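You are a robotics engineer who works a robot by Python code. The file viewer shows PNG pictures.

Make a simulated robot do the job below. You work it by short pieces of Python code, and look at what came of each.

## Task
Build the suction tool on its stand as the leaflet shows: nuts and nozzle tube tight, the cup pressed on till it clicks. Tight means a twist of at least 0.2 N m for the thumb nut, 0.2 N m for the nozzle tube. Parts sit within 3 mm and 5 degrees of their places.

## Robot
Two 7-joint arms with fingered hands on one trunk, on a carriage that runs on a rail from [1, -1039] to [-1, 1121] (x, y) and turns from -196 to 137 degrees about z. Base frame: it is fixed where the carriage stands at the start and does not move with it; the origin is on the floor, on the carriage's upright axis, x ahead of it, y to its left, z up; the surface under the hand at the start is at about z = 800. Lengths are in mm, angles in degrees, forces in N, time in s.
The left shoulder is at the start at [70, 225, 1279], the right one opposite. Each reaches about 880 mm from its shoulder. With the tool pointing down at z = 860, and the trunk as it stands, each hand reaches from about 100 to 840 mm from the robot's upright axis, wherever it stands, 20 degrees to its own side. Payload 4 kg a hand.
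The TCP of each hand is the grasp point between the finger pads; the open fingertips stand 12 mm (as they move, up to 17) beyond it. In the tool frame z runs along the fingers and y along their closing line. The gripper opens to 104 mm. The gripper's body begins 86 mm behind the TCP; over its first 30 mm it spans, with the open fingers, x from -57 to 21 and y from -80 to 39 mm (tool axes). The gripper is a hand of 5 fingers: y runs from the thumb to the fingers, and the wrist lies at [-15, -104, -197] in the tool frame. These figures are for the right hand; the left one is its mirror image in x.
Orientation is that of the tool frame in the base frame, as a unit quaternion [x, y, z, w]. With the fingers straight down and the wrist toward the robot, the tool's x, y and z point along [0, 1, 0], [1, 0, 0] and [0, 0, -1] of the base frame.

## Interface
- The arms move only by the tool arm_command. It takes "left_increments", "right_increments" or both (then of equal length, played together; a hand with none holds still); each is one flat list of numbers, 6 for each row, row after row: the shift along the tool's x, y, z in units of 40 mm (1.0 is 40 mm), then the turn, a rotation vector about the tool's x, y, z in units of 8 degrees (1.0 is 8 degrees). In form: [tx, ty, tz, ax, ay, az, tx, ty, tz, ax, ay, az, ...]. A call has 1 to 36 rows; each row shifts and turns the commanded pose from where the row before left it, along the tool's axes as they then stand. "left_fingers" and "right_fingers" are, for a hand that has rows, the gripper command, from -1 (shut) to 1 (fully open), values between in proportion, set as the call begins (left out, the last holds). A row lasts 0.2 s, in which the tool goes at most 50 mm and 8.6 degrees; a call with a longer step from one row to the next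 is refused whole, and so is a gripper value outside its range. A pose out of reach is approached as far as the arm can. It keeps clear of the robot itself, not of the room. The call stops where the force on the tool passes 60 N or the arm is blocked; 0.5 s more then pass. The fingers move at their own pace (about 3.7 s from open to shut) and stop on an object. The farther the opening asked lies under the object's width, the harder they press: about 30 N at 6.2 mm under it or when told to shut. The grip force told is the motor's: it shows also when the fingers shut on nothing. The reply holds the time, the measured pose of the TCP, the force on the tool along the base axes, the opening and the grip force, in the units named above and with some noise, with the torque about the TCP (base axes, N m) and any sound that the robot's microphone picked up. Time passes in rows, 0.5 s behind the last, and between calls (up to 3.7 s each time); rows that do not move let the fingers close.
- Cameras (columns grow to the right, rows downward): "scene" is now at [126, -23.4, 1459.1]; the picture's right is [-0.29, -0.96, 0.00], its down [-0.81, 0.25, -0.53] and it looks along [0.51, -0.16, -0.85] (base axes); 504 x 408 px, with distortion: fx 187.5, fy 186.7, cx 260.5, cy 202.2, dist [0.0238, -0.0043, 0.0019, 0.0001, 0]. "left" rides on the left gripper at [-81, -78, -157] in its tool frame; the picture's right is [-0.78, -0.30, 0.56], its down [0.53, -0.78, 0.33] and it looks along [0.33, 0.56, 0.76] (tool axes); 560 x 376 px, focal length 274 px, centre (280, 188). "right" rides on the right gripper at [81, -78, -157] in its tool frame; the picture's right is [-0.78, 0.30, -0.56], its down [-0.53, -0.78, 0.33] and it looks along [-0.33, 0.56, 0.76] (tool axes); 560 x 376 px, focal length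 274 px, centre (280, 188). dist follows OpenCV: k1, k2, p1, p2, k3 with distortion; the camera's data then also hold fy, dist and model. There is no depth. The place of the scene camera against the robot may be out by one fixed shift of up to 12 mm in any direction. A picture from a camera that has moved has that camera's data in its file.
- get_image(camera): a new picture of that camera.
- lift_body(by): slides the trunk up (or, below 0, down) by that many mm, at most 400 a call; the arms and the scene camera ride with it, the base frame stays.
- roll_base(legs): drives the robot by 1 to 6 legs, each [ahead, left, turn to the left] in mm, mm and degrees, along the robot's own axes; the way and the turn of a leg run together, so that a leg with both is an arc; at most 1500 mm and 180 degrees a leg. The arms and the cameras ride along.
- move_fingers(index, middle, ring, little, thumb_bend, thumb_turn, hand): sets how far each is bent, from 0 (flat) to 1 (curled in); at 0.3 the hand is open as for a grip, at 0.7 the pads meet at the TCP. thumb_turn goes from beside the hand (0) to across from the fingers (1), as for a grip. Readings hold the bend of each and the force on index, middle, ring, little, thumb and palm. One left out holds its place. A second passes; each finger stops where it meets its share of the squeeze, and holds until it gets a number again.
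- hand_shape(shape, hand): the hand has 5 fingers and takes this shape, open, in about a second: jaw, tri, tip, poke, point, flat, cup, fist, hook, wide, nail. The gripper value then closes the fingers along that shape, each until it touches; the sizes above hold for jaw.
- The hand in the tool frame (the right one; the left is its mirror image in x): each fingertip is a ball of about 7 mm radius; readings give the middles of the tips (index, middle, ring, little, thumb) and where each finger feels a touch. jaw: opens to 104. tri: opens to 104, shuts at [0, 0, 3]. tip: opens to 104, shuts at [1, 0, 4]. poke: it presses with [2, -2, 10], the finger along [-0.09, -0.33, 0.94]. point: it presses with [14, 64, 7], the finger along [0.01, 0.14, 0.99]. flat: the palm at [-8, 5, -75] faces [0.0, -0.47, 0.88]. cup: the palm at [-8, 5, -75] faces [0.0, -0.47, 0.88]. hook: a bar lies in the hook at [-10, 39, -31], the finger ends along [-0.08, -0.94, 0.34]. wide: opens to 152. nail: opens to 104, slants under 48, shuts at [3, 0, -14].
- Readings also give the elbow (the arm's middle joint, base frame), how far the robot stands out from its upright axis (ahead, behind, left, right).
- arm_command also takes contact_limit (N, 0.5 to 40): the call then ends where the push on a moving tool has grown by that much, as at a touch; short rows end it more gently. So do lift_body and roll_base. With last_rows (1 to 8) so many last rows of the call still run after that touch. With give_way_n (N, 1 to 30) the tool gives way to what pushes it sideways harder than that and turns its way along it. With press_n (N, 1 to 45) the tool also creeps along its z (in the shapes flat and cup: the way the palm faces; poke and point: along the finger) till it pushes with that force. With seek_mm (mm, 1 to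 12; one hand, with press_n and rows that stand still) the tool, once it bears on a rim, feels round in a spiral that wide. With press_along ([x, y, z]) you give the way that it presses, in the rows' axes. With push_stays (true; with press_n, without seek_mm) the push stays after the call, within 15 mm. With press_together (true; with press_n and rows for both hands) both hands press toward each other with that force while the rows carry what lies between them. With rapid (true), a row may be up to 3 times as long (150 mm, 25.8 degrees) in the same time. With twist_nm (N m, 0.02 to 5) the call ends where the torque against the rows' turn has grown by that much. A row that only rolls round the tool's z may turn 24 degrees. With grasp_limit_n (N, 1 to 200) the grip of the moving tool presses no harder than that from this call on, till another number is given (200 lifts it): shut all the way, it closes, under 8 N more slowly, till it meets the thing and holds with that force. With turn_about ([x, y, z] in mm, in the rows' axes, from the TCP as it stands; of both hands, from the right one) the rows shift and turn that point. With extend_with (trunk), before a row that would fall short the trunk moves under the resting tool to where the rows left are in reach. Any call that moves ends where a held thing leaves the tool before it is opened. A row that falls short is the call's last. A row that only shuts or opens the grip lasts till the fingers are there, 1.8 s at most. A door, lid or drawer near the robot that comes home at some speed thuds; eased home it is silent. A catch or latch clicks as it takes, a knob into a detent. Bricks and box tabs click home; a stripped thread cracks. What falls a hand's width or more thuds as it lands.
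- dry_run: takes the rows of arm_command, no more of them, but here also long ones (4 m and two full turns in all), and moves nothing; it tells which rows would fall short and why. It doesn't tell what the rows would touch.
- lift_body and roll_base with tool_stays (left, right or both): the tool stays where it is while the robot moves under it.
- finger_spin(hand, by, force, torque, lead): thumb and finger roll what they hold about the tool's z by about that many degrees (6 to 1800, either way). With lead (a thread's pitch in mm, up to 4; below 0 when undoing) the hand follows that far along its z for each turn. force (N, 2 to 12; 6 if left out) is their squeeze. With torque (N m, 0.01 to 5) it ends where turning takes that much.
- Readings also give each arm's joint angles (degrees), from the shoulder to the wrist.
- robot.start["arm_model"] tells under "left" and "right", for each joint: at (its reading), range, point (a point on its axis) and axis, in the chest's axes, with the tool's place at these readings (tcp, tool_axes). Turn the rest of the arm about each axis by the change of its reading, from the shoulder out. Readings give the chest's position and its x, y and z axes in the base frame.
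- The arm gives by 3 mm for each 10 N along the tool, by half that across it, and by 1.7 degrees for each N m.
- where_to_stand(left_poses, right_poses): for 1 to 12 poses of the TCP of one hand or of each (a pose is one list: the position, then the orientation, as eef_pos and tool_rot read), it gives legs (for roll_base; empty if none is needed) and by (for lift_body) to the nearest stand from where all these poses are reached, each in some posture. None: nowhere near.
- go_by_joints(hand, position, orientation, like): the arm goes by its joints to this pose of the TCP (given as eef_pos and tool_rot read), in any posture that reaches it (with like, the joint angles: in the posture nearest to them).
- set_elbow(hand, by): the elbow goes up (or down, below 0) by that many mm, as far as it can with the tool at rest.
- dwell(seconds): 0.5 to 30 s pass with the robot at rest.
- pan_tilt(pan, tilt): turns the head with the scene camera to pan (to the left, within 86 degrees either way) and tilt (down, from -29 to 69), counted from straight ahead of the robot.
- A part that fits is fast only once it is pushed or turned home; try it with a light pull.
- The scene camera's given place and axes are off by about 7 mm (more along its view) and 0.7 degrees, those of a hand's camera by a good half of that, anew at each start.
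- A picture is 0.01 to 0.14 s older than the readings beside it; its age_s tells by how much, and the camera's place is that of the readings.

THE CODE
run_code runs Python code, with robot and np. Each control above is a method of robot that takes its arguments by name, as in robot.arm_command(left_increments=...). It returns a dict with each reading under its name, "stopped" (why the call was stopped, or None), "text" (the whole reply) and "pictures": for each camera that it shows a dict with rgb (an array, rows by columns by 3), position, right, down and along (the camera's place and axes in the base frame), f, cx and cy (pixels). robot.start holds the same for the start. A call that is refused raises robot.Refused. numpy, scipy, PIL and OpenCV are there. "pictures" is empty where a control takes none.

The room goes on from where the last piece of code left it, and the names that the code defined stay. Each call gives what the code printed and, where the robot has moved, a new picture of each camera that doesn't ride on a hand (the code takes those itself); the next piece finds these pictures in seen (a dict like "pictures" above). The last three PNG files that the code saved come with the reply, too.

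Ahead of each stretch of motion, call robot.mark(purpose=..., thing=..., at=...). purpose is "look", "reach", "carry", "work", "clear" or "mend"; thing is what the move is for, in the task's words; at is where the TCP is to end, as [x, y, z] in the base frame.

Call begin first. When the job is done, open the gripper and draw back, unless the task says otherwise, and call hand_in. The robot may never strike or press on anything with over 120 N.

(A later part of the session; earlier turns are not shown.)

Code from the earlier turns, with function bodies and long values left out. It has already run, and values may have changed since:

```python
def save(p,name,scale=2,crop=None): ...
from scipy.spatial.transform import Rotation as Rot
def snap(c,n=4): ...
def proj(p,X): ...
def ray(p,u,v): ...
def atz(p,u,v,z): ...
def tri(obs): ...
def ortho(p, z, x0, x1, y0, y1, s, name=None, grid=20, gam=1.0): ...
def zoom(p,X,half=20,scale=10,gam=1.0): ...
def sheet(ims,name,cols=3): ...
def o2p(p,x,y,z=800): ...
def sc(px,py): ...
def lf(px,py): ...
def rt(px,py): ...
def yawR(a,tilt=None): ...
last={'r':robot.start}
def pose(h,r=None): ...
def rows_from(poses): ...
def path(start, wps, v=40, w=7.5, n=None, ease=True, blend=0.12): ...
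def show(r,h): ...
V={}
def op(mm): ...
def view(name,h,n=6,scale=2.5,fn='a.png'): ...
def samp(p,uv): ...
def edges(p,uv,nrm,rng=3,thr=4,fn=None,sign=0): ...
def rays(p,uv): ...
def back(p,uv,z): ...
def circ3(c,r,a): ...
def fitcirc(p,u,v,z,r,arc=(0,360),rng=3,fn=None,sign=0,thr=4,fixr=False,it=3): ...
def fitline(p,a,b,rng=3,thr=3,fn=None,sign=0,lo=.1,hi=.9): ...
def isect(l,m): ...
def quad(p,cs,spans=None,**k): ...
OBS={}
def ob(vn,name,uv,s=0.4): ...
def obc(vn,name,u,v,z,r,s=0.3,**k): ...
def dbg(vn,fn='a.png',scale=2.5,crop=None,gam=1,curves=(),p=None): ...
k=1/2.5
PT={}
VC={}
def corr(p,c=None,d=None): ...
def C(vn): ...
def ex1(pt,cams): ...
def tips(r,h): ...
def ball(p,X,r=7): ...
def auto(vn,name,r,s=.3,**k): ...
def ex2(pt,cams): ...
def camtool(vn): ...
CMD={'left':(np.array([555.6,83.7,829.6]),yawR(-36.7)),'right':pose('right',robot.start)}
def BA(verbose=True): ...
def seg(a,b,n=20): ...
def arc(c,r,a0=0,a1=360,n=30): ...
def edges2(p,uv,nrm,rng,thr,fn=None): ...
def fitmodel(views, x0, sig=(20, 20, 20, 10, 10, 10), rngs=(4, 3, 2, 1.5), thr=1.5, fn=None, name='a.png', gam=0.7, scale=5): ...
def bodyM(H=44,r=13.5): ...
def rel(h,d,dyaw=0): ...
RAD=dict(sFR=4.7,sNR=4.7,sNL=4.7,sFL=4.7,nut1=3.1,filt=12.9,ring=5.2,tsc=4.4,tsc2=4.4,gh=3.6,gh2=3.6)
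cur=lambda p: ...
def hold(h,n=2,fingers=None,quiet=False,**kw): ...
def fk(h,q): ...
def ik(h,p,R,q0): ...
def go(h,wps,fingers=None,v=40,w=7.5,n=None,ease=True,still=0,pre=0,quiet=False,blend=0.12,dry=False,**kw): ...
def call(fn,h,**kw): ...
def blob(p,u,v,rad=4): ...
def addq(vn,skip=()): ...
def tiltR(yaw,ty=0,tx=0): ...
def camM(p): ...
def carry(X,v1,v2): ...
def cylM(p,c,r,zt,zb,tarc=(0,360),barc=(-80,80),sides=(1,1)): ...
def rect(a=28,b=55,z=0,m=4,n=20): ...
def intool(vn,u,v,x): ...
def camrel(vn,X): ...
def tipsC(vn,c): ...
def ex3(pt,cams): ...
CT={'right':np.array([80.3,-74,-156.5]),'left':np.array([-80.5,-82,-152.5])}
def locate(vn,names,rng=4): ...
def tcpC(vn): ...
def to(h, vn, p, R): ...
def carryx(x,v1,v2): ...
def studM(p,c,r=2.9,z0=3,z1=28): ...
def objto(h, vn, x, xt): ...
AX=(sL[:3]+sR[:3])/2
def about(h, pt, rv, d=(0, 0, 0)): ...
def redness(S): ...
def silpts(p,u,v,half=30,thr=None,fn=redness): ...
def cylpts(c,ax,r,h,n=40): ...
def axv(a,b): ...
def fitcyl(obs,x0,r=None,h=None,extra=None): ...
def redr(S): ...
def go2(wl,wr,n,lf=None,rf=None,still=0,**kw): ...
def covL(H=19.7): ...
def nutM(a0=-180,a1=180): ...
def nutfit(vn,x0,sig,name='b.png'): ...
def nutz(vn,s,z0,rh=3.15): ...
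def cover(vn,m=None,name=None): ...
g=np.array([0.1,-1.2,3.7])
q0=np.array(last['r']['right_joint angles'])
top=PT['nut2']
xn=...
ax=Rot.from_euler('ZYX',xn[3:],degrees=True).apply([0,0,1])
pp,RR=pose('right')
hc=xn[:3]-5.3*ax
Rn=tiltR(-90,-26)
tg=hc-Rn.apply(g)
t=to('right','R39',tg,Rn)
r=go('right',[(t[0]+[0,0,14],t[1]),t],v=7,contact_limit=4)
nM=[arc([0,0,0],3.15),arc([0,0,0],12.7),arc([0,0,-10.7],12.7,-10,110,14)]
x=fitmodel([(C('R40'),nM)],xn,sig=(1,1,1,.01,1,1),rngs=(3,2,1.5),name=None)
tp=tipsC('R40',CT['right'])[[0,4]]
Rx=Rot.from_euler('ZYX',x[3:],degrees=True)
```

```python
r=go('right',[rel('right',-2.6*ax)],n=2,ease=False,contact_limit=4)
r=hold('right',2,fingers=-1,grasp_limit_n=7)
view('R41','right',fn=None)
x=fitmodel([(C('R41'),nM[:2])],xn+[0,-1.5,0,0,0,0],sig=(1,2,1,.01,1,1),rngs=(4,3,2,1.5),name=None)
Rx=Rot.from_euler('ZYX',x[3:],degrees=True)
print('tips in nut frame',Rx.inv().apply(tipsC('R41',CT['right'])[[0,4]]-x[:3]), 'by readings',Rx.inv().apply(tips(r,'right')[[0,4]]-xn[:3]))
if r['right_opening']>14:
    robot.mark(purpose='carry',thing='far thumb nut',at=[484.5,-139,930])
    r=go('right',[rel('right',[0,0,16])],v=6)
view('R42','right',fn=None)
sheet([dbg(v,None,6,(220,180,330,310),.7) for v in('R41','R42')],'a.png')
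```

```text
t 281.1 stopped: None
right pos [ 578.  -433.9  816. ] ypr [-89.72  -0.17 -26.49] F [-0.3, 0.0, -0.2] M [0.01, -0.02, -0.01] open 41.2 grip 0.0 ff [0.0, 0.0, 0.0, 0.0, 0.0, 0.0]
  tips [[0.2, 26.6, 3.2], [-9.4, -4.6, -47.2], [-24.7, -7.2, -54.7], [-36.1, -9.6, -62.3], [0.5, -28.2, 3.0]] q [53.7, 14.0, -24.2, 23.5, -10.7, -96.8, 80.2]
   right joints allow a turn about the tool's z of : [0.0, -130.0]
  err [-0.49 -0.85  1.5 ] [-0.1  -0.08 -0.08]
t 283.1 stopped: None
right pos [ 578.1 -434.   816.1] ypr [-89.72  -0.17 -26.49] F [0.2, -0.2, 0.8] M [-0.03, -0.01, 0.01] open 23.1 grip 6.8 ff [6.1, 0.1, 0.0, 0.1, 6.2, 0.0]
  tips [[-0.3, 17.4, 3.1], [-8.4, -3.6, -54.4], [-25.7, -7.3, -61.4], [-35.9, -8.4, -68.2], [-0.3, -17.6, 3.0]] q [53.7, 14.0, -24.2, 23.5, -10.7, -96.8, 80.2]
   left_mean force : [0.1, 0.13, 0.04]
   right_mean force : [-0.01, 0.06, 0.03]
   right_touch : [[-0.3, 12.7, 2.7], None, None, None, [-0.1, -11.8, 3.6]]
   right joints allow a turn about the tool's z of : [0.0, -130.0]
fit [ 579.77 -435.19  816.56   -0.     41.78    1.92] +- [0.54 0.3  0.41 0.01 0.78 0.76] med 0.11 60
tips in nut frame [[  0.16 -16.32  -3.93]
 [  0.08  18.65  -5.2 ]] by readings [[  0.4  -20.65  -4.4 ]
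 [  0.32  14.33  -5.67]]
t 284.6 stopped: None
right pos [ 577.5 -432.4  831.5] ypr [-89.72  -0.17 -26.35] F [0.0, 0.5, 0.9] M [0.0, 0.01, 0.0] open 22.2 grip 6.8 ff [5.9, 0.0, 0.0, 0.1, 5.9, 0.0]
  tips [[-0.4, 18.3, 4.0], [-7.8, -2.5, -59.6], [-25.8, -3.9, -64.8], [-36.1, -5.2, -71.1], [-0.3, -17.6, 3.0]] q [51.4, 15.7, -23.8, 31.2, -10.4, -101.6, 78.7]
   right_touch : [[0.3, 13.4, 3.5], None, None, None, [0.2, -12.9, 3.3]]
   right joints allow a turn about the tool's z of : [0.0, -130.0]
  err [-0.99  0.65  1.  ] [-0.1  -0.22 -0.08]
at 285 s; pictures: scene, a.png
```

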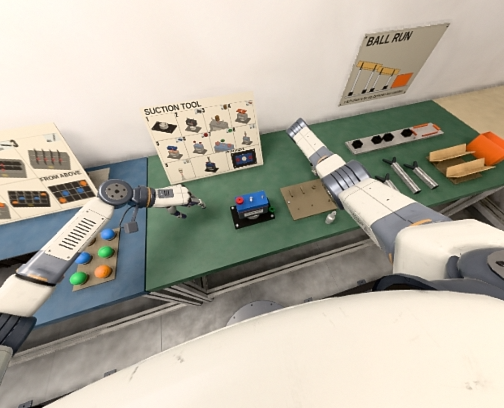

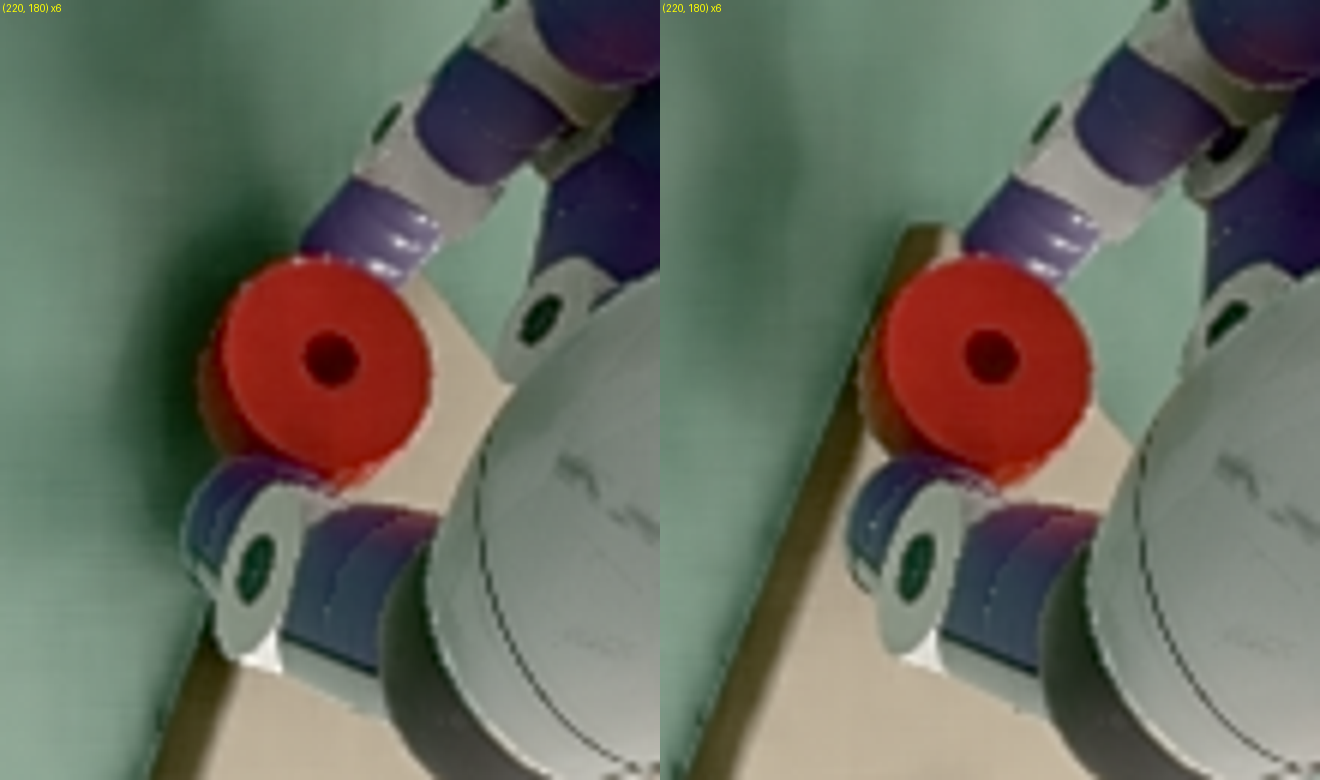

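```python
at=pose('right',V['R41']['r'])[1].inv().apply(Rot.from_euler('ZYX',[0,42.5,1],degrees=True).apply([0,0,1])); print(at)
def upright(R,at):
    a=R.apply(at); v=np.cross(a,[0,0,1.]); return Rot.from_rotvec(v/np.linalg.norm(v)*np.arccos(a[2]))*R
Rp=upright(tiltR(20,16),at); g=np.array([-.1,0.1,3.4])
sR2=np.array([484.35,-138.8,910.5])
tg=sR2+[0,0,16+5-5]-Rp.apply(g)
w=[([560,-390,900],tiltR(-70,-15)),([495,-190,945],tiltR(8,12)),(tg+[0,0,14],Rp),(tg,Rp)]
go('right',w,v=22,w=7,dry=True)
r=go('right',w,v=22,w=7,still=2)
view('R43','right'); view('L26','left',fn=None); locate('L26',['sNL','sFL','sNR'])
dbg('L26','b.png',8,(220,10,330,120),.7)
```

```text
[ 0.28  0.02 -0.96]
21 every row is in reach
right fingertips at the last pose, as now bent (base frame): [[501.0, -133.0, 926.0], [489.0, -164.0, 984.0], [492.0, -182.0, 985.0], [497.0, -194.0, 987.0], [467.0, -145.0, 926.0]]
t 289.3 stopped: None
right pos [ 483.3 -140.9  931.1] ypr [19.47 -1.84 15.93] F [0.4, 0.5, 0.1] M [-0.05, 0.04, 0.01] open 22.8 grip 7.0 ff [6.2, 0.0, 0.0, 0.0, 6.3, 0.1]
  tips [[0.8, 17.5, 3.6], [-7.8, -2.5, -59.6], [-24.9, -3.7, -65.2], [-36.1, -5.2, -71.1], [-0.3, -17.6, 3.0]] q [13.6, 35.7, -24.1, 118.4, 41.8, -69.7, 23.4]
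   left_mean force : [-0.32, 0.46, 0.0]
   right_mean force : [0.03, -0.44, 0.0]
   right_touch : [[2.0, 12.8, 2.9], None, None, None, [0.3, -11.8, 4.0]]
   right joints allow a turn about the tool's z of : [70.0, -200.0]
  err [-1.17 -1.25  1.31] [ 0.1  -0.52 -0.53]
L26 corr [ 0.18 -0.16  0.22 -0.01 -0.01  0.01] {'sNL': 0.02}
at 289 s; pictures: scene, a.png, b.png
```

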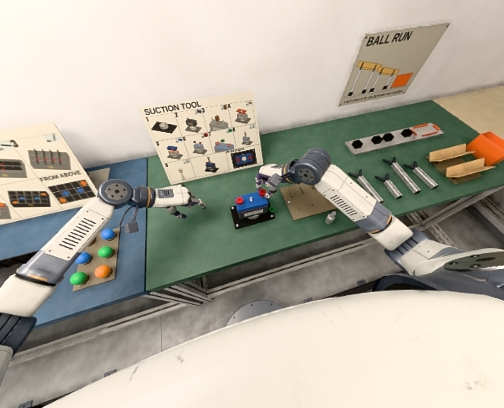

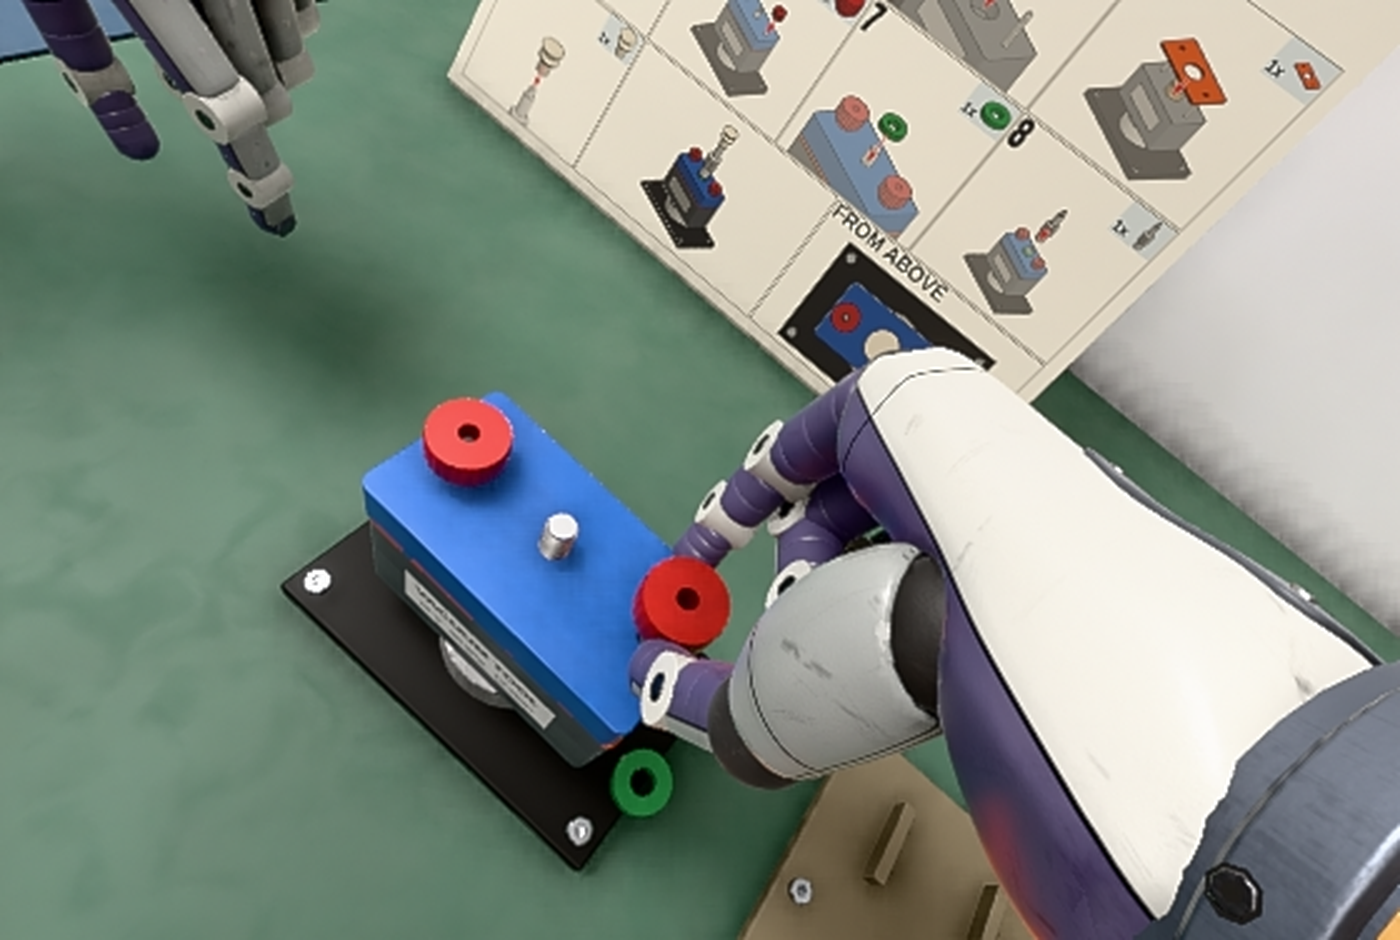

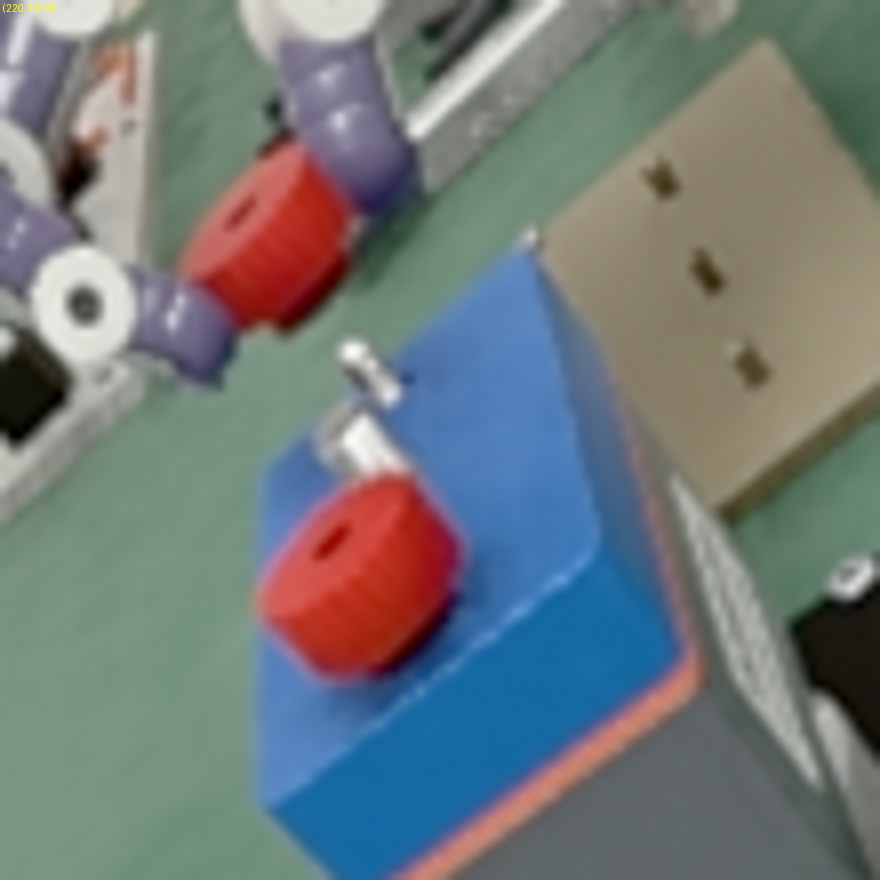

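```python
ob('R43','q0',(850*k,242*k),.6);ob('R43','q3',(778*k,333*k),.6)
locate('R43',['sNL','sNR','ring','tsc'])
for n in ('sNL','sFL','sNR'): auto('L26',n,4.7,s=.5)
VC['L26']=VC.get('L25',np.zeros(6)); locate('L26',[])
def hole(vn,u,v,z,r=3.15,rng=2): return fitcirc(C(vn),u,v,z,r,rng=rng)[0]
a=hole('R43',469*k,432*k,916.3); b=hole('L26',220+333/8,10+543/8,916.3,rng=1.5); print(a,b)
n1t,e=tri([(C('R43'),*a),(C('L26'),*b)]); print('nut1 top',n1t,e)
a=hole('R43',687*k,598*k,932); b=hole('L26',220+241/8,10+212/8,932,rng=1.5); print(a,b)
n2t,e=tri([(C('R43'),*a),(C('L26'),*b)]); print('nut2 top',n2t,e)
covR=[seg([28,-10,0],[28,45,0]),seg([-24,55,0],[-5,55,0],10),seg([-28,-51,0],[-28,50,0]),seg([-24,-55,0],[-16,-55,0],6)]
print(cover('R43',covR))
xb_=fitmodel([(C('R43'),[seg([-28,-51,-47.3],[-28,50,-47.3],40),seg([-24,-55,-47.3],[-5,-55,-47.3],10)]),(C('L26'),[seg([-24,55,-47.3],[24,55,-47.3])])],[*AX[:2],877.3,-1,0,0],sig=(9,9,.01,3,.01,.01),name=None)
st=xb_[:3]+Rot.from_euler('z',xb_[3],degrees=True).apply([0,-40.85,33.2]); print('stud',st,proj(C('L26'),st),(220+352/8,10+350/8))
p=C('L26'); d=p['position']-n2t; a_=np.degrees(np.arctan2(d[1],d[0]))
x=fitmodel([(C('R43'),nutM()+[arc([0,0,-10.7],12.7,70,150,10)]),(p,[arc([0,0,0],12.7),arc([0,0,-10.7],12.7,a_-50,a_+50,14)])],[*n2t,0,0,0],sig=(1,1,1,.01,5,5),rngs=(2,1.5),scale=9)
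```

```text
R43 corr [ 0.42 -1.44 -0.37 -0.06 -0.03  0.  ] {'q0': 0.16, 'q3': 0.18, 'sNL': 0.07, 'sNR': 0.05, 'ring': 0.13, 'tsc': 0.13}
L26 sNL [352.63 136.8 ] d [0.05 0.06] r 5.10 [445.21 -27.85 813.34] e 0.23
L26 sFL [293.87 173.36] d [-0.1  -0.52] r 5.12 [525.15 -28.99 813.26] e 0.32
L26 sNR [327.32  82.74] d [0.87 0.65] r 3.62 [ 444.41 -164.74  813.15] e 0.34
L26 corr [ 0.06  0.78  0.49 -0.11  0.05  0.08] {'sNL': 0.04, 'sFL': 0.47, 'sNR': 0.72}
[187.65 173.17] [261.53  77.76]
nut1 top [485.89 -57.4  916.86] [array([ 0.1, -0.1]), array([ 0.1, -0. ])]
[275.22 239.56] [250.18  36.6 ]
nut2 top [ 484.26 -139.13  934.64] [array([ 0.1, -0.1]), array([ 0.1, -0. ])]
fit [484.73 -97.31 899.2   -1.54  -0.     0.  ] +- [0.05 0.09 0.01 0.1  0.01 0.01] med 0.14 56
(array([485.67, -56.68, 899.2 ]), array([484.58, -97.51, 899.2 ]), array([ 483.48, -138.35,  899.2 ]))
fit [485.07 -98.35 877.3   -1.09  -0.    -0.  ] +- [0.06 0.12 0.01 0.09 0.01 0.01] med 0.13 69
stud [ 484.3 -139.2  910.5] [[263.61  53.22]] (264.0, 53.75)
fit [ 484.13 -139.15  934.7     0.      1.28   -3.22] +- [0.06 0.05 0.07 0.01 0.44 0.37] med 0.15 124
at 289 s; pictures: a.png
```

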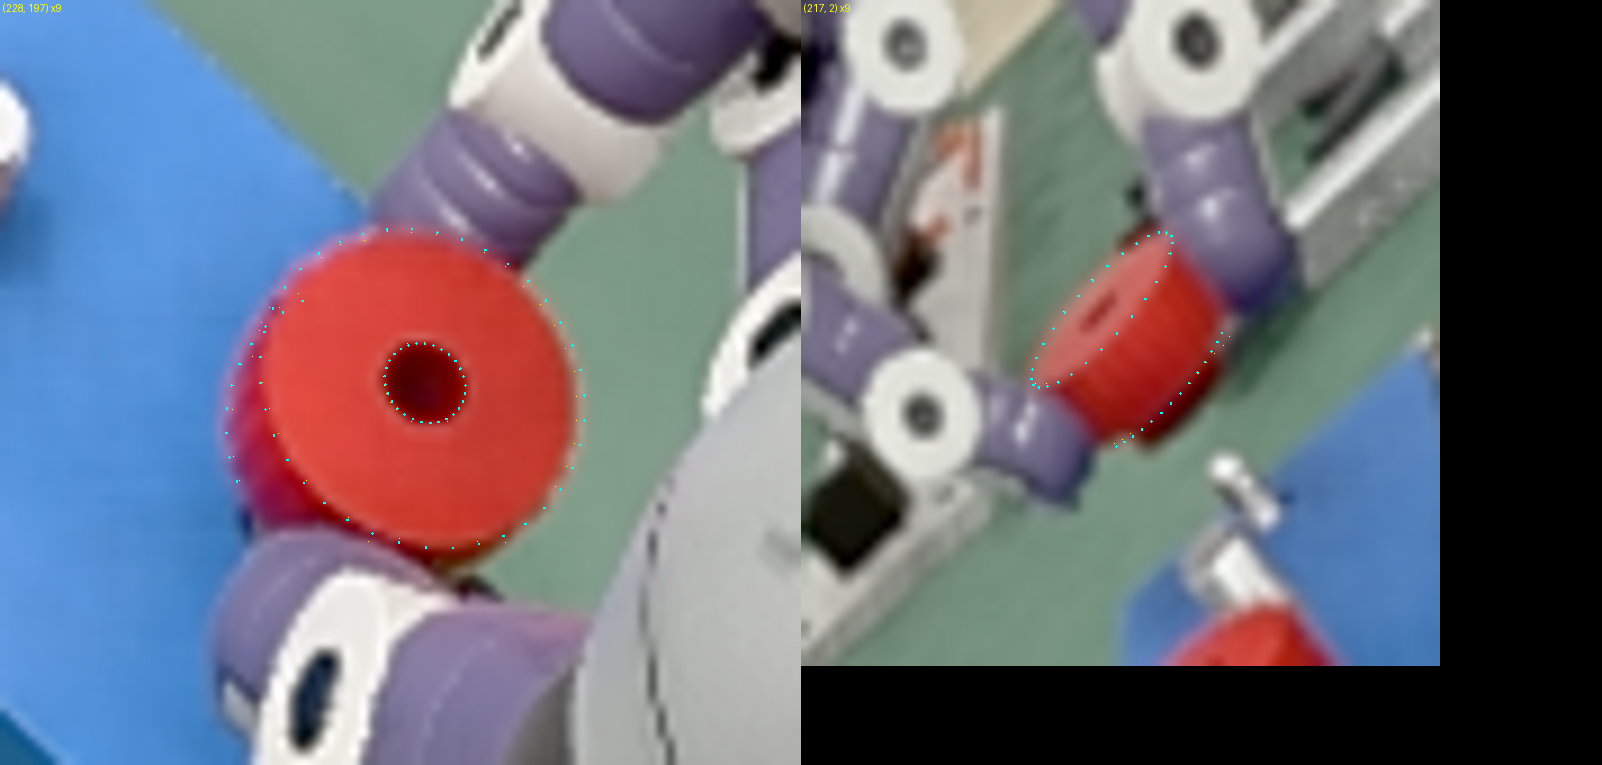

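```python
PT['n1t']=n1t; RAD['n1t']=3.15
r=go('right',[about('right',n2t,[2.0,-.6,0],[.1,0,-5.5])],n=3,quiet=True)
robot.mark(purpose='work',thing='far thumb nut',at=[484.3,-139.2,914])
r=hold('right',6,press_n=4)
view('R44','right',fn=None); locate('R44',['sNL','sNR','ring','tsc','n1t']); view('L27','left',fn=None); locate('L27',['sNL','sFL','n1t'])
X=carry(n2t,'R43','R44'); print(X)
sheet([dbg('R44',None,5,(200,170,330,320),.7),dbg('L27',None,7,(220,10,330,120),.7)],'a.png')
```

```text
t 291.9 stopped: None
right pos [ 484.  -138.9  917.4] ypr [19.45 -3.21 17.62] F [-1.7, -1.8, 1.8] M [-0.01, 0.03, -0.01] open 23.9 grip 7.1 ff [6.0, 0.0, 0.1, 0.1, 7.4, 0.0]
  tips [[1.3, 17.7, 2.9], [-7.8, -2.5, -59.6], [-24.9, -3.7, -65.2], [-36.1, -5.2, -71.1], [-0.3, -17.6, 3.0]] q [11.5, 35.5, -23.6, 116.8, 42.7, -65.3, 21.5]
   left_mean force : [0.05, -0.2, -0.01]
   right_mean force : [-0.22, -0.75, 0.44]
   right_touch : [[0.8, 12.4, 2.7], None, None, None, [-0.4, -13.1, 3.1]]
   right joints allow a turn about the tool's z of : [80.0, -200.0]
R44 corr [-0.35 -0.24 -0.07 -0.03 -0.01 -0.06] {'sNL': 0.12, 'sNR': 0.18, 'ring': 0.13, 'tsc': 0.14, 'n1t': 0.11}
L27 corr [ 0.05  0.8   0.85 -0.01 -0.01  0.01] {'sNL': 0.12, 'sFL': 0.09, 'n1t': 0.2}
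[ 484.73 -136.98  922.33]
at 292 s; pictures: scene, a.png
```

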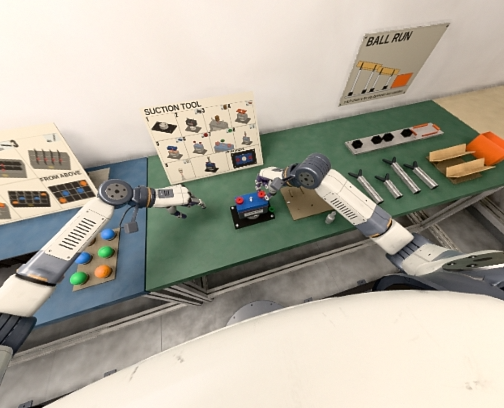

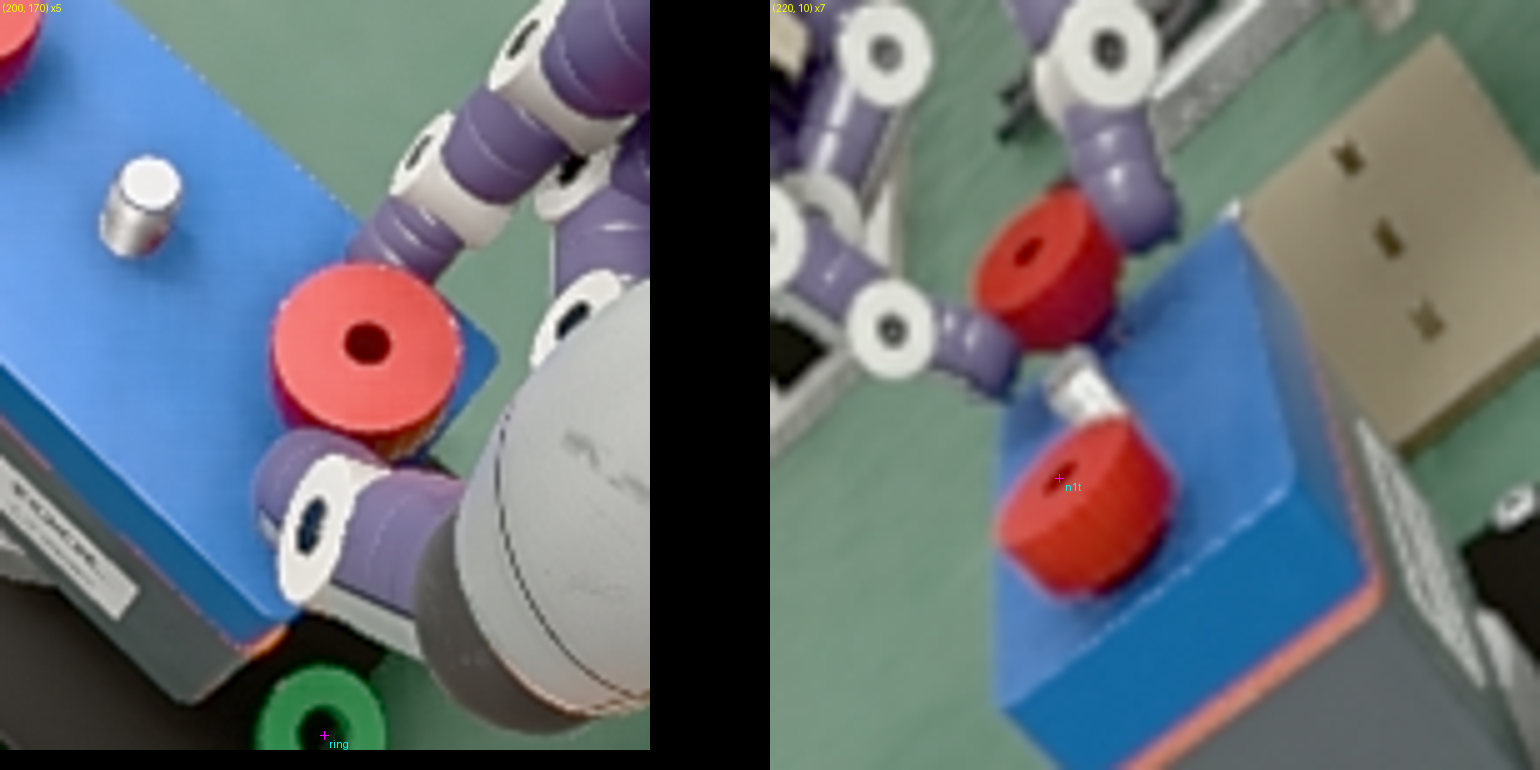

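```python
def nut2fit(vr,vl,X,name='a.png'):
    a=hole(vr,*proj(C(vr),X)[0],X[2],rng=4); b=hole(vl,*proj(C(vl),X)[0],X[2],rng=2)
    X,e=tri([(C(vr),*a),(C(vl),*b)]); print('nut2 top',X,e)
    p=C(vl); d=p['position']-X; a_=np.degrees(np.arctan2(d[1],d[0]))
    return X,[(C(vr),nutM()),(p,[arc([0,0,0],12.7),arc([0,0,-10.7],12.7,a_-50,a_+50,14)])]
X,m=nut2fit('R44','L27',tri([(C('R44'),200+367/5,170+343/5),(C('L27'),220+(1028-770)/7,10+252/7)])[0])
x=fitmodel(m,[*X,0,0,-15],sig=(1,1,1,.01,8,8),rngs=(3,2,1.5),scale=9)
Rx=Rot.from_euler('ZYX',x[3:],degrees=True); print('bottom',x[:3]+Rx.apply([0,0,-16]),'pinch',tipsC('R44',CT['right'])[[0,4]].mean(0))
```

```text
nut2 top [ 483.77 -135.79  923.29] [array([ 0., -0.]), array([ 0., -0.])]
fit [ 484.17 -135.74  922.42    0.     -1.22  -11.98] +- [0.06 0.04 0.08 0.01 0.49 0.46] med 0.12 114
bottom [ 484.5  -139.06  906.77] pinch [ 484.06 -136.42  916.16]
at 292 s; pictures: a.png
```

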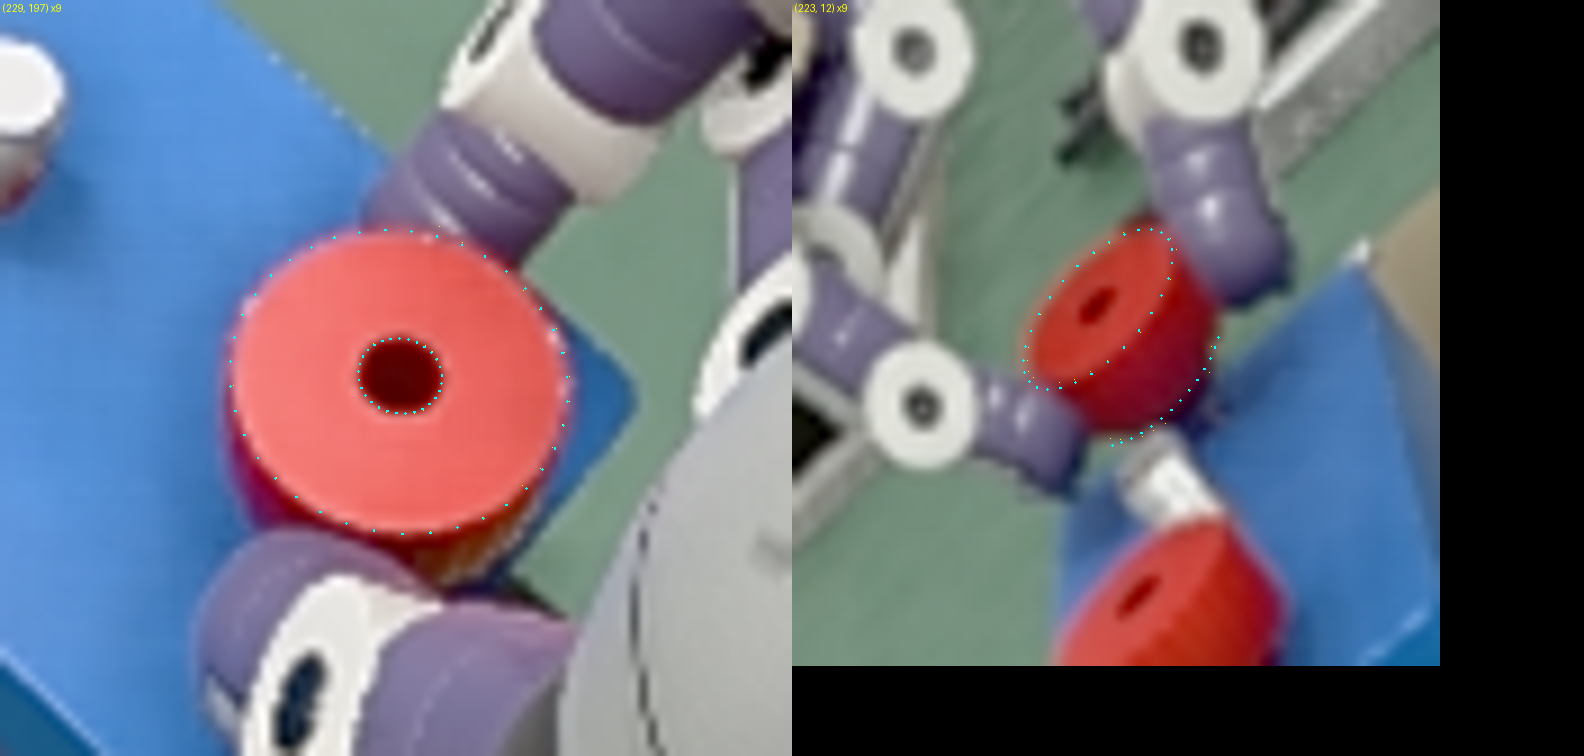

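```python
r=go('right',[rel('right',[.3,-2.7,.3])],n=3,ease=False)
dn=[float(q) for q in CMD['right'][1].inv().apply([0,0,-1.])]
r=hold('right',5,press_n=4,press_along=dn)
view('R45','right',fn=None); locate('R45',['sNL','sNR','ring','tsc','n1t']); view('L28','left',fn=None); locate('L28',['sNL','sFL','n1t'])
X,m=nut2fit('R45','L28',np.array([484.3,-139,921]))
x=fitmodel(m,[*X,0,0,-3],sig=(1,1,1,.01,8,8),rngs=(3,2,1.5),scale=9)
Rx=Rot.from_euler('ZYX',x[3:],degrees=True); print('bottom',x[:3]+Rx.apply([0,0,-16]),'pinch',tipsC('R45',CT['right'])[[0,4]].mean(0))
```

```text
t 292.7 stopped: None
right pos [ 484.6 -139.9  917.8] ypr [19.62 -3.17 17.7 ] F [0.8, -0.2, 0.1] M [-0.01, -0.01, -0.01] open 23.9 grip 7.2 ff [6.7, 0.0, 0.0, 0.0, 6.4, 0.0]
  tips [[1.3, 17.7, 2.9], [-7.8, -2.5, -59.6], [-24.9, -3.7, -65.2], [-36.1, -5.2, -71.1], [0.6, -18.3, 3.0]] q [11.3, 35.8, -23.4, 116.9, 43.0, -65.1, 21.4]
   right_touch : [[1.3, 12.6, 3.7], None, None, None, [-0.1, -12.5, 2.7]]
   right joints allow a turn about the tool's z of : [80.0, -200.0]
  err [0.3 1.7 0.1] [0.06 0.07 0.17]
t 293.9 stopped: None
right pos [ 484.1 -139.6  914.7] ypr [19.52 -3.38 17.6 ] F [-1.0, -0.4, 4.4] M [0.02, 0.02, -0.01] open 24.4 grip 7.3 ff [6.9, 0.1, 0.0, 0.0, 7.4, 0.1]
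  tips [[1.3, 17.7, 2.9], [-7.8, -2.5, -59.6], [-24.9, -3.7, -65.2], [-36.1, -5.2, -71.1], [0.9, -18.3, 1.6]] q [11.0, 35.8, -23.5, 116.5, 43.0, -64.5, 21.0]
   left_mean force : [-0.15, 0.05, -0.25]
   right_mean force : [0.03, 0.01, 2.77]
   right_touch : [[0.8, 13.0, 3.6], None, None, None, [1.5, -12.0, 3.0]]
   right joints allow a turn about the tool's z of : [80.0, -200.0]
R45 corr [-0.18 -0.23  0.59  0.03  0.02 -0.06] {'sNL': 0.1, 'sNR': 0.07, 'ring': 0.02, 'tsc': 0.09, 'n1t': 0.05}
no landmarks
nut2 top [ 484.07 -138.97  920.79] [array([-0.2,  0.2]), array([-0.2,  0. ])]
fit [ 484.64 -138.92  920.17   -0.      0.76   -1.89] +- [0.06 0.05 0.08 0.01 0.44 0.43] med 0.13 114
bottom [ 484.43 -139.44  904.18] pinch [ 483.44 -138.08  914.02]
at 294 s; pictures: scene, a.png
```

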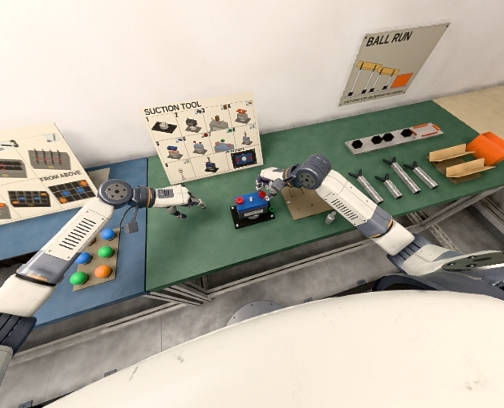

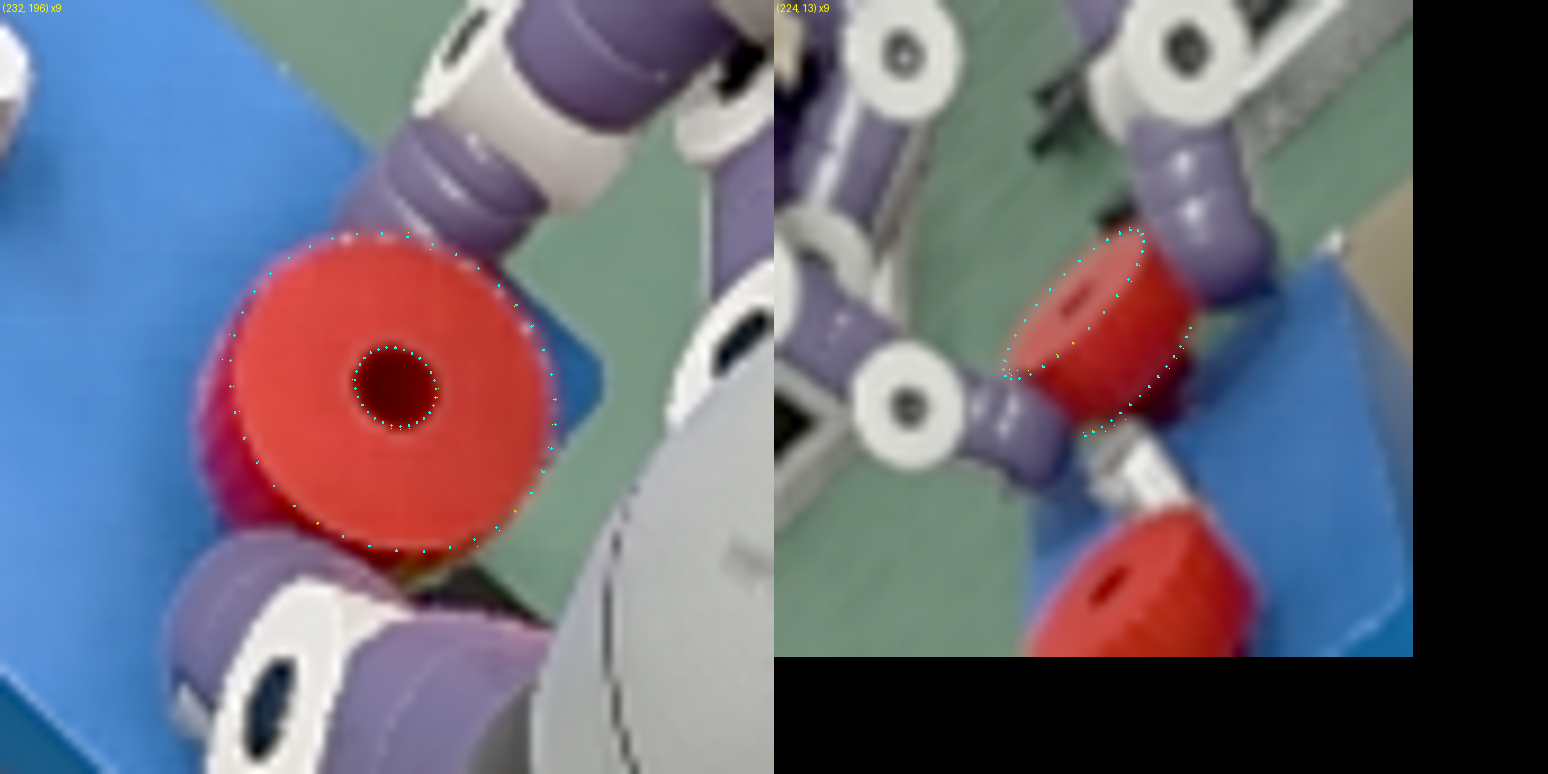

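```python
t=to('right','R45',[484.3,-139.2,918.3],yawR(25))
r=go('right',[t],fingers=op(33),pre=1,w=6)
view('R46','right',fn=None); locate('R46',['sNL','sNR','ring','tsc','n1t']); print(tcpC('R46')[0]); nutz('R46',st,920.5)
d=np.array([484.3,-139.2,918.3])-tcpC('R46')[0]
if np.linalg.norm(d)<1.6:
    r=call('finger_spin','right',by=900,force=7,torque=0.08,lead=1.5); CMD['right']=pose('right')
    view('R47','right',fn=None); locate('R47',['sNL','sNR','ring','tsc','n1t']); print(tcpC('R47')[0]); nutz('R47',st,917)
    view('L29','left',fn=None)
    sheet([dbg('R47',None,5,(200,170,330,320),.7),dbg('L29',None,7,(220,10,330,120),.7)],'a.png')
```

```text
t 296.3 stopped: None
right pos [ 484.1 -139.5  914.6] ypr [25.07  0.47  0.11] F [0.1, -0.2, 0.7] M [-0.01, -0.02, -0.05] open 32.7 grip 0.1 ff [0.0, 0.0, 0.0, 0.1, 0.1, 0.1]
  tips [[0.5, 23.0, 3.6], [-7.8, -4.2, -48.1], [-25.3, -7.0, -55.4], [-35.9, -8.8, -61.2], [1.0, -24.4, 3.5]] q [18.3, 34.2, -33.2, 119.3, 28.9, -76.6, 20.0]
   right joints allow a turn about the tool's z of : [80.0, -210.0]
  err [-0.1  -0.34 -2.56] [-0.11  0.47  0.07]
R46 corr [ 1.3  -0.88  0.79  0.1   0.01 -0.12] {'sNL': 0.16, 'sNR': 0.06, 'ring': 0.1, 'tsc': 0.13, 'n1t': 0.3}
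[ 484.07 -139.25  915.63]
nut top [ 484.4  -138.93  920.52] off [0.11 0.26] r 3.20
at 296 s; pictures: scene
```

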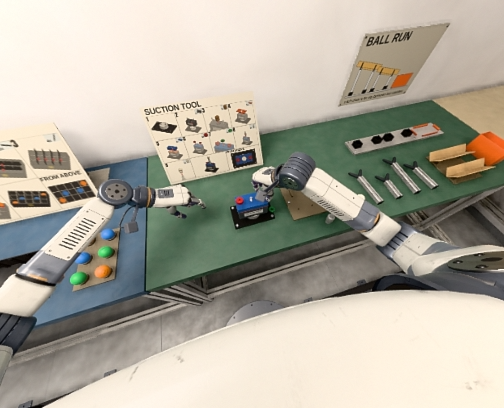

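```python
r=go('right',[rel('right',[.2,0,2.9])],n=1,ease=False,quiet=True)
r=hold('right',2,fingers=-1,grasp_limit_n=7,quiet=True)
r=hold('right',3,press_n=3)
r=call('finger_spin','right',by=900,force=7,torque=0.08,lead=1.5); CMD['right']=pose('right')
view('R47','right',fn=None); locate('R47',['sNL','sNR','ring','tsc','n1t']); print(tcpC('R47')[0]); nutz('R47',st,917)
view('L29','left',fn=None)
sheet([dbg('R47',None,5,(200,170,330,320),.7),dbg('L29',None,7,(220,10,330,120),.7)],'a.png')
```

```text
t 299.3 stopped: None
right pos [ 483.8 -139.9  918.4] ypr [25.    0.41  0.01] F [-0.9, -0.5, 3.4] M [-0.02, 0.01, -0.02] open 21.8 grip 6.7 ff [5.5, 0.2, 0.0, 0.1, 6.2, 0.0]
  tips [[-0.2, 17.9, 4.4], [-8.3, -3.5, -57.6], [-25.3, -4.8, -65.1], [-37.0, -4.7, -70.6], [-0.3, -17.7, 3.7]] q [18.4, 34.2, -33.1, 119.5, 29.1, -76.8, 20.1]
   left_mean force : [0.49, 0.22, 0.13]
   right_mean force : [-0.71, 0.0, 0.85]
   right_touch : [[1.0, 12.9, 4.3], None, None, None, [-0.8, -12.5, 3.3]]
   right joints allow a turn about the tool's z of : [80.0, -210.0]
t 345.0 stopped: None
right pos [ 483.9 -141.4  913.8] ypr [25.16  0.38  0.17] F [0.1, 0.2, 2.5] M [0.03, -0.04, 0.01] open 24.7 grip 0.1 ff [2.0, 0.0, 0.0, 0.0, 0.0, 0.0]
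  tips [[9.0, 19.9, 3.3], [-8.8, -2.6, -51.1], [-25.0, -6.1, -58.8], [-36.9, -5.6, -64.3], [-7.6, -20.3, 4.0]] q [18.1, 34.1, -33.2, 119.0, 28.9, -76.1, 19.9]
   right_touch : [[10.0, 21.4, 12.1], None, None, None, None]
   fingers rolled : 903.0
   strokes : 23
R47 corr [ 0.32 -0.55 -0.2   0.05  0.04  0.01] {'sNL': 0.16, 'sNR': 0.09, 'ring': 0.03, 'tsc': 0.12, 'n1t': 0.16}
[ 483.83 -139.09  913.38]
nut top [ 484.36 -139.03  917.11] off [0.07 0.17] r 3.18
at 345 s; pictures: scene, a.png
```

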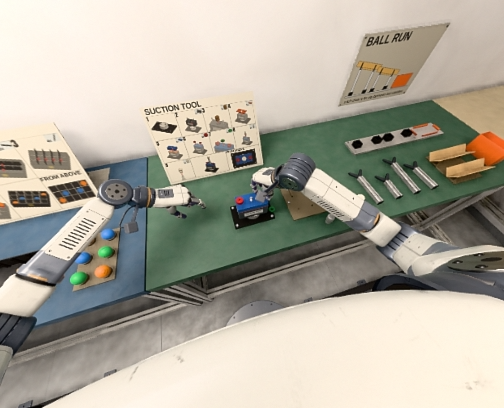

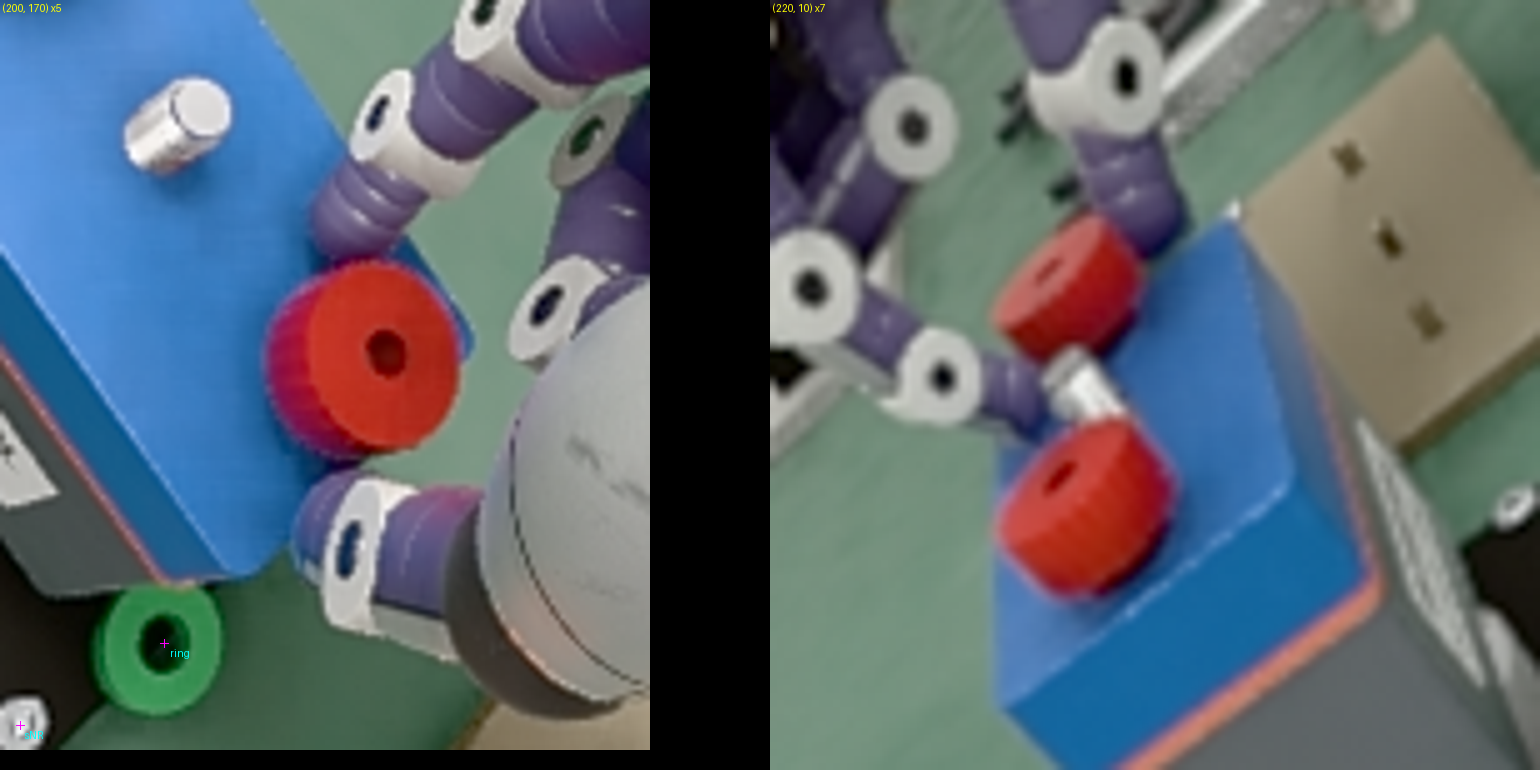

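```python
r=go('right',[rel('right',[.3,0,2.2])],n=1,ease=False,quiet=True)
r=call('finger_spin','right',by=300,force=7,torque=0.07,lead=1.0); CMD['right']=pose('right')
view('R48','right',fn=None); locate('R48',['sNL','sNR','ring','tsc','n1t']); print(tcpC('R48')[0]); nutz('R48',st,917)
```

```text
t 361.0 stopped: the twist at the wrist rose to the torque asked for
right pos [ 483.9 -140.8  914. ] ypr [24.91  0.22  0.13] F [0.0, 0.5, 0.6] M [0.0, -0.01, -0.02] open 30.2 grip 0.0 ff [0.0, 0.0, 0.0, 0.0, 0.1, 0.0]
  tips [[0.0, 20.4, 3.5], [-9.1, -2.9, -51.1], [-25.5, -7.2, -59.0], [-36.3, -5.5, -65.1], [-0.6, -23.5, 3.5]] q [18.3, 34.0, -33.3, 118.9, 28.9, -76.3, 19.9]
   left_mean force : [0.01, -0.07, -0.02]
   right_mean force : [0.27, 0.44, 0.24]
   fingers rolled : 237.0
   strokes : 6
R48 corr [ 0.75 -0.2  -0.26  0.1   0.01 -0.05] {'sNL': 0.13, 'sNR': 0.06, 'ring': 0.03, 'tsc': 0.13, 'n1t': 0.18}
[ 485.4  -138.99  914.36]
nut top [ 484.36 -139.04  916.67] off [0.06 0.15] r 3.17
at 361 s; pictures: scene
```

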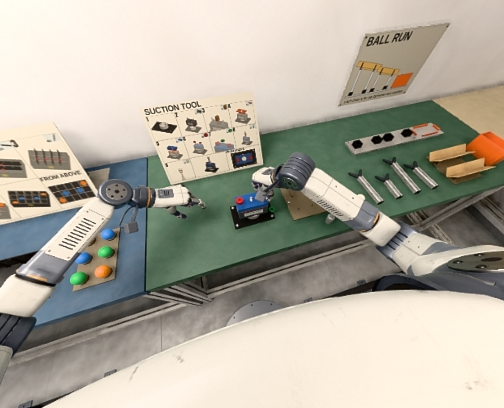

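```python
print(pose('right'),CMD['right'])
print(last['r']['text'])
```

```text
(array([ 483.9, -140.8,  914. ]), Rotation.from_matrix(array([[-0.42,  0.91, -0.  ],
                            [ 0.91,  0.42,  0.  ],
                            [ 0.  , -0.  , -1.  ]]))) (array([ 483.9, -140.8,  914. ]), Rotation.from_matrix(array([[-0.42,  0.91, -0.  ],
                            [ 0.91,  0.42,  0.  ],
                            [ 0.  , -0.  , -1.  ]])))
time_s: 361.0
left_eef_pos: [508.6, 105.4, 884.7]
left_tool_rot: [0.991, 0.036, 0.006, 0.13]
left_ft_force: [-0.1, -1.0, -0.6]
left_mean force: [0.01, -0.07, -0.02]
left_wrist_torque: [0.01, 0.03, -0.03]
left_opening: 61.6
left_grip_force: 0.0
left_shape: tip
left_bend: [0.46, 0.93, 0.95, 0.96, 0.46, 1.0]
left_finger forces: [0.0, 0.1, 0.0, 0.0, 0.1, 0.0]
left_fingertips: [[-0.7, 36.9, 4.4], [8.2, -4.2, -46.9], [24.4, -7.5, -54.7], [35.7, -8.4, -61.7], [-0.6, -38.6, 3.1]]
left_joint angles: [35.4, 38.9, -48.4, 88.9, 95.8, -59.9, -64.1]
left_elbow: [238.4, 427.5, 1065.3]
right_eef_pos: [483.9, -140.8, 914.0]
right_tool_rot: [0.538, 0.843, -0.001, -0.002]
right_ft_force: [0.0, 0.5, 0.6]
right_mean force: [0.27, 0.44, 0.24]
right_wrist_torque: [0.0, -0.01, -0.02]
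right_opening: 30.2
right_grip_force: 0.0
right_shape: tip
right_bend: [0.59, 0.96, 0.97, 0.99, 0.57, 1.0]
right_finger forces: [0.0, 0.0, 0.0, 0.0, 0.1, 0.0]
right_fingertips: [[0.0, 20.4, 3.5], [-9.1, -2.9, -51.1], [-25.5, -7.2, -59.0], [-36.3, -5.5, -65.1], [-0.6, -23.5, 3.5]]
right_joint angles: [18.3, 34.0, -33.3, 118.9, 28.9, -76.3, 19.9]
right_elbow: [176.9, -407.9, 1013.6]
trunk travel left (down, up): [-775.0, 165.0]
robot x, y, heading: [-0.5, 1.9, 0.0]
stands out: [570.0, 228.0, 1341.0, 1259.0]
chest position: [-0.7, -0.6, 1279.4]
chest axes: [[1.0, 0.0, 0.0001], [0.0, 1.0, -0.0001], [-0.0001, 0.0001, 1.0]]
head pan, tilt: [-17.2, 58.0]
fingers rolled: 237.0
strokes: 6
stopped: the twist at the wrist rose to the torque asked for
at 361 s; pictures: none, as the robot has not moved
```

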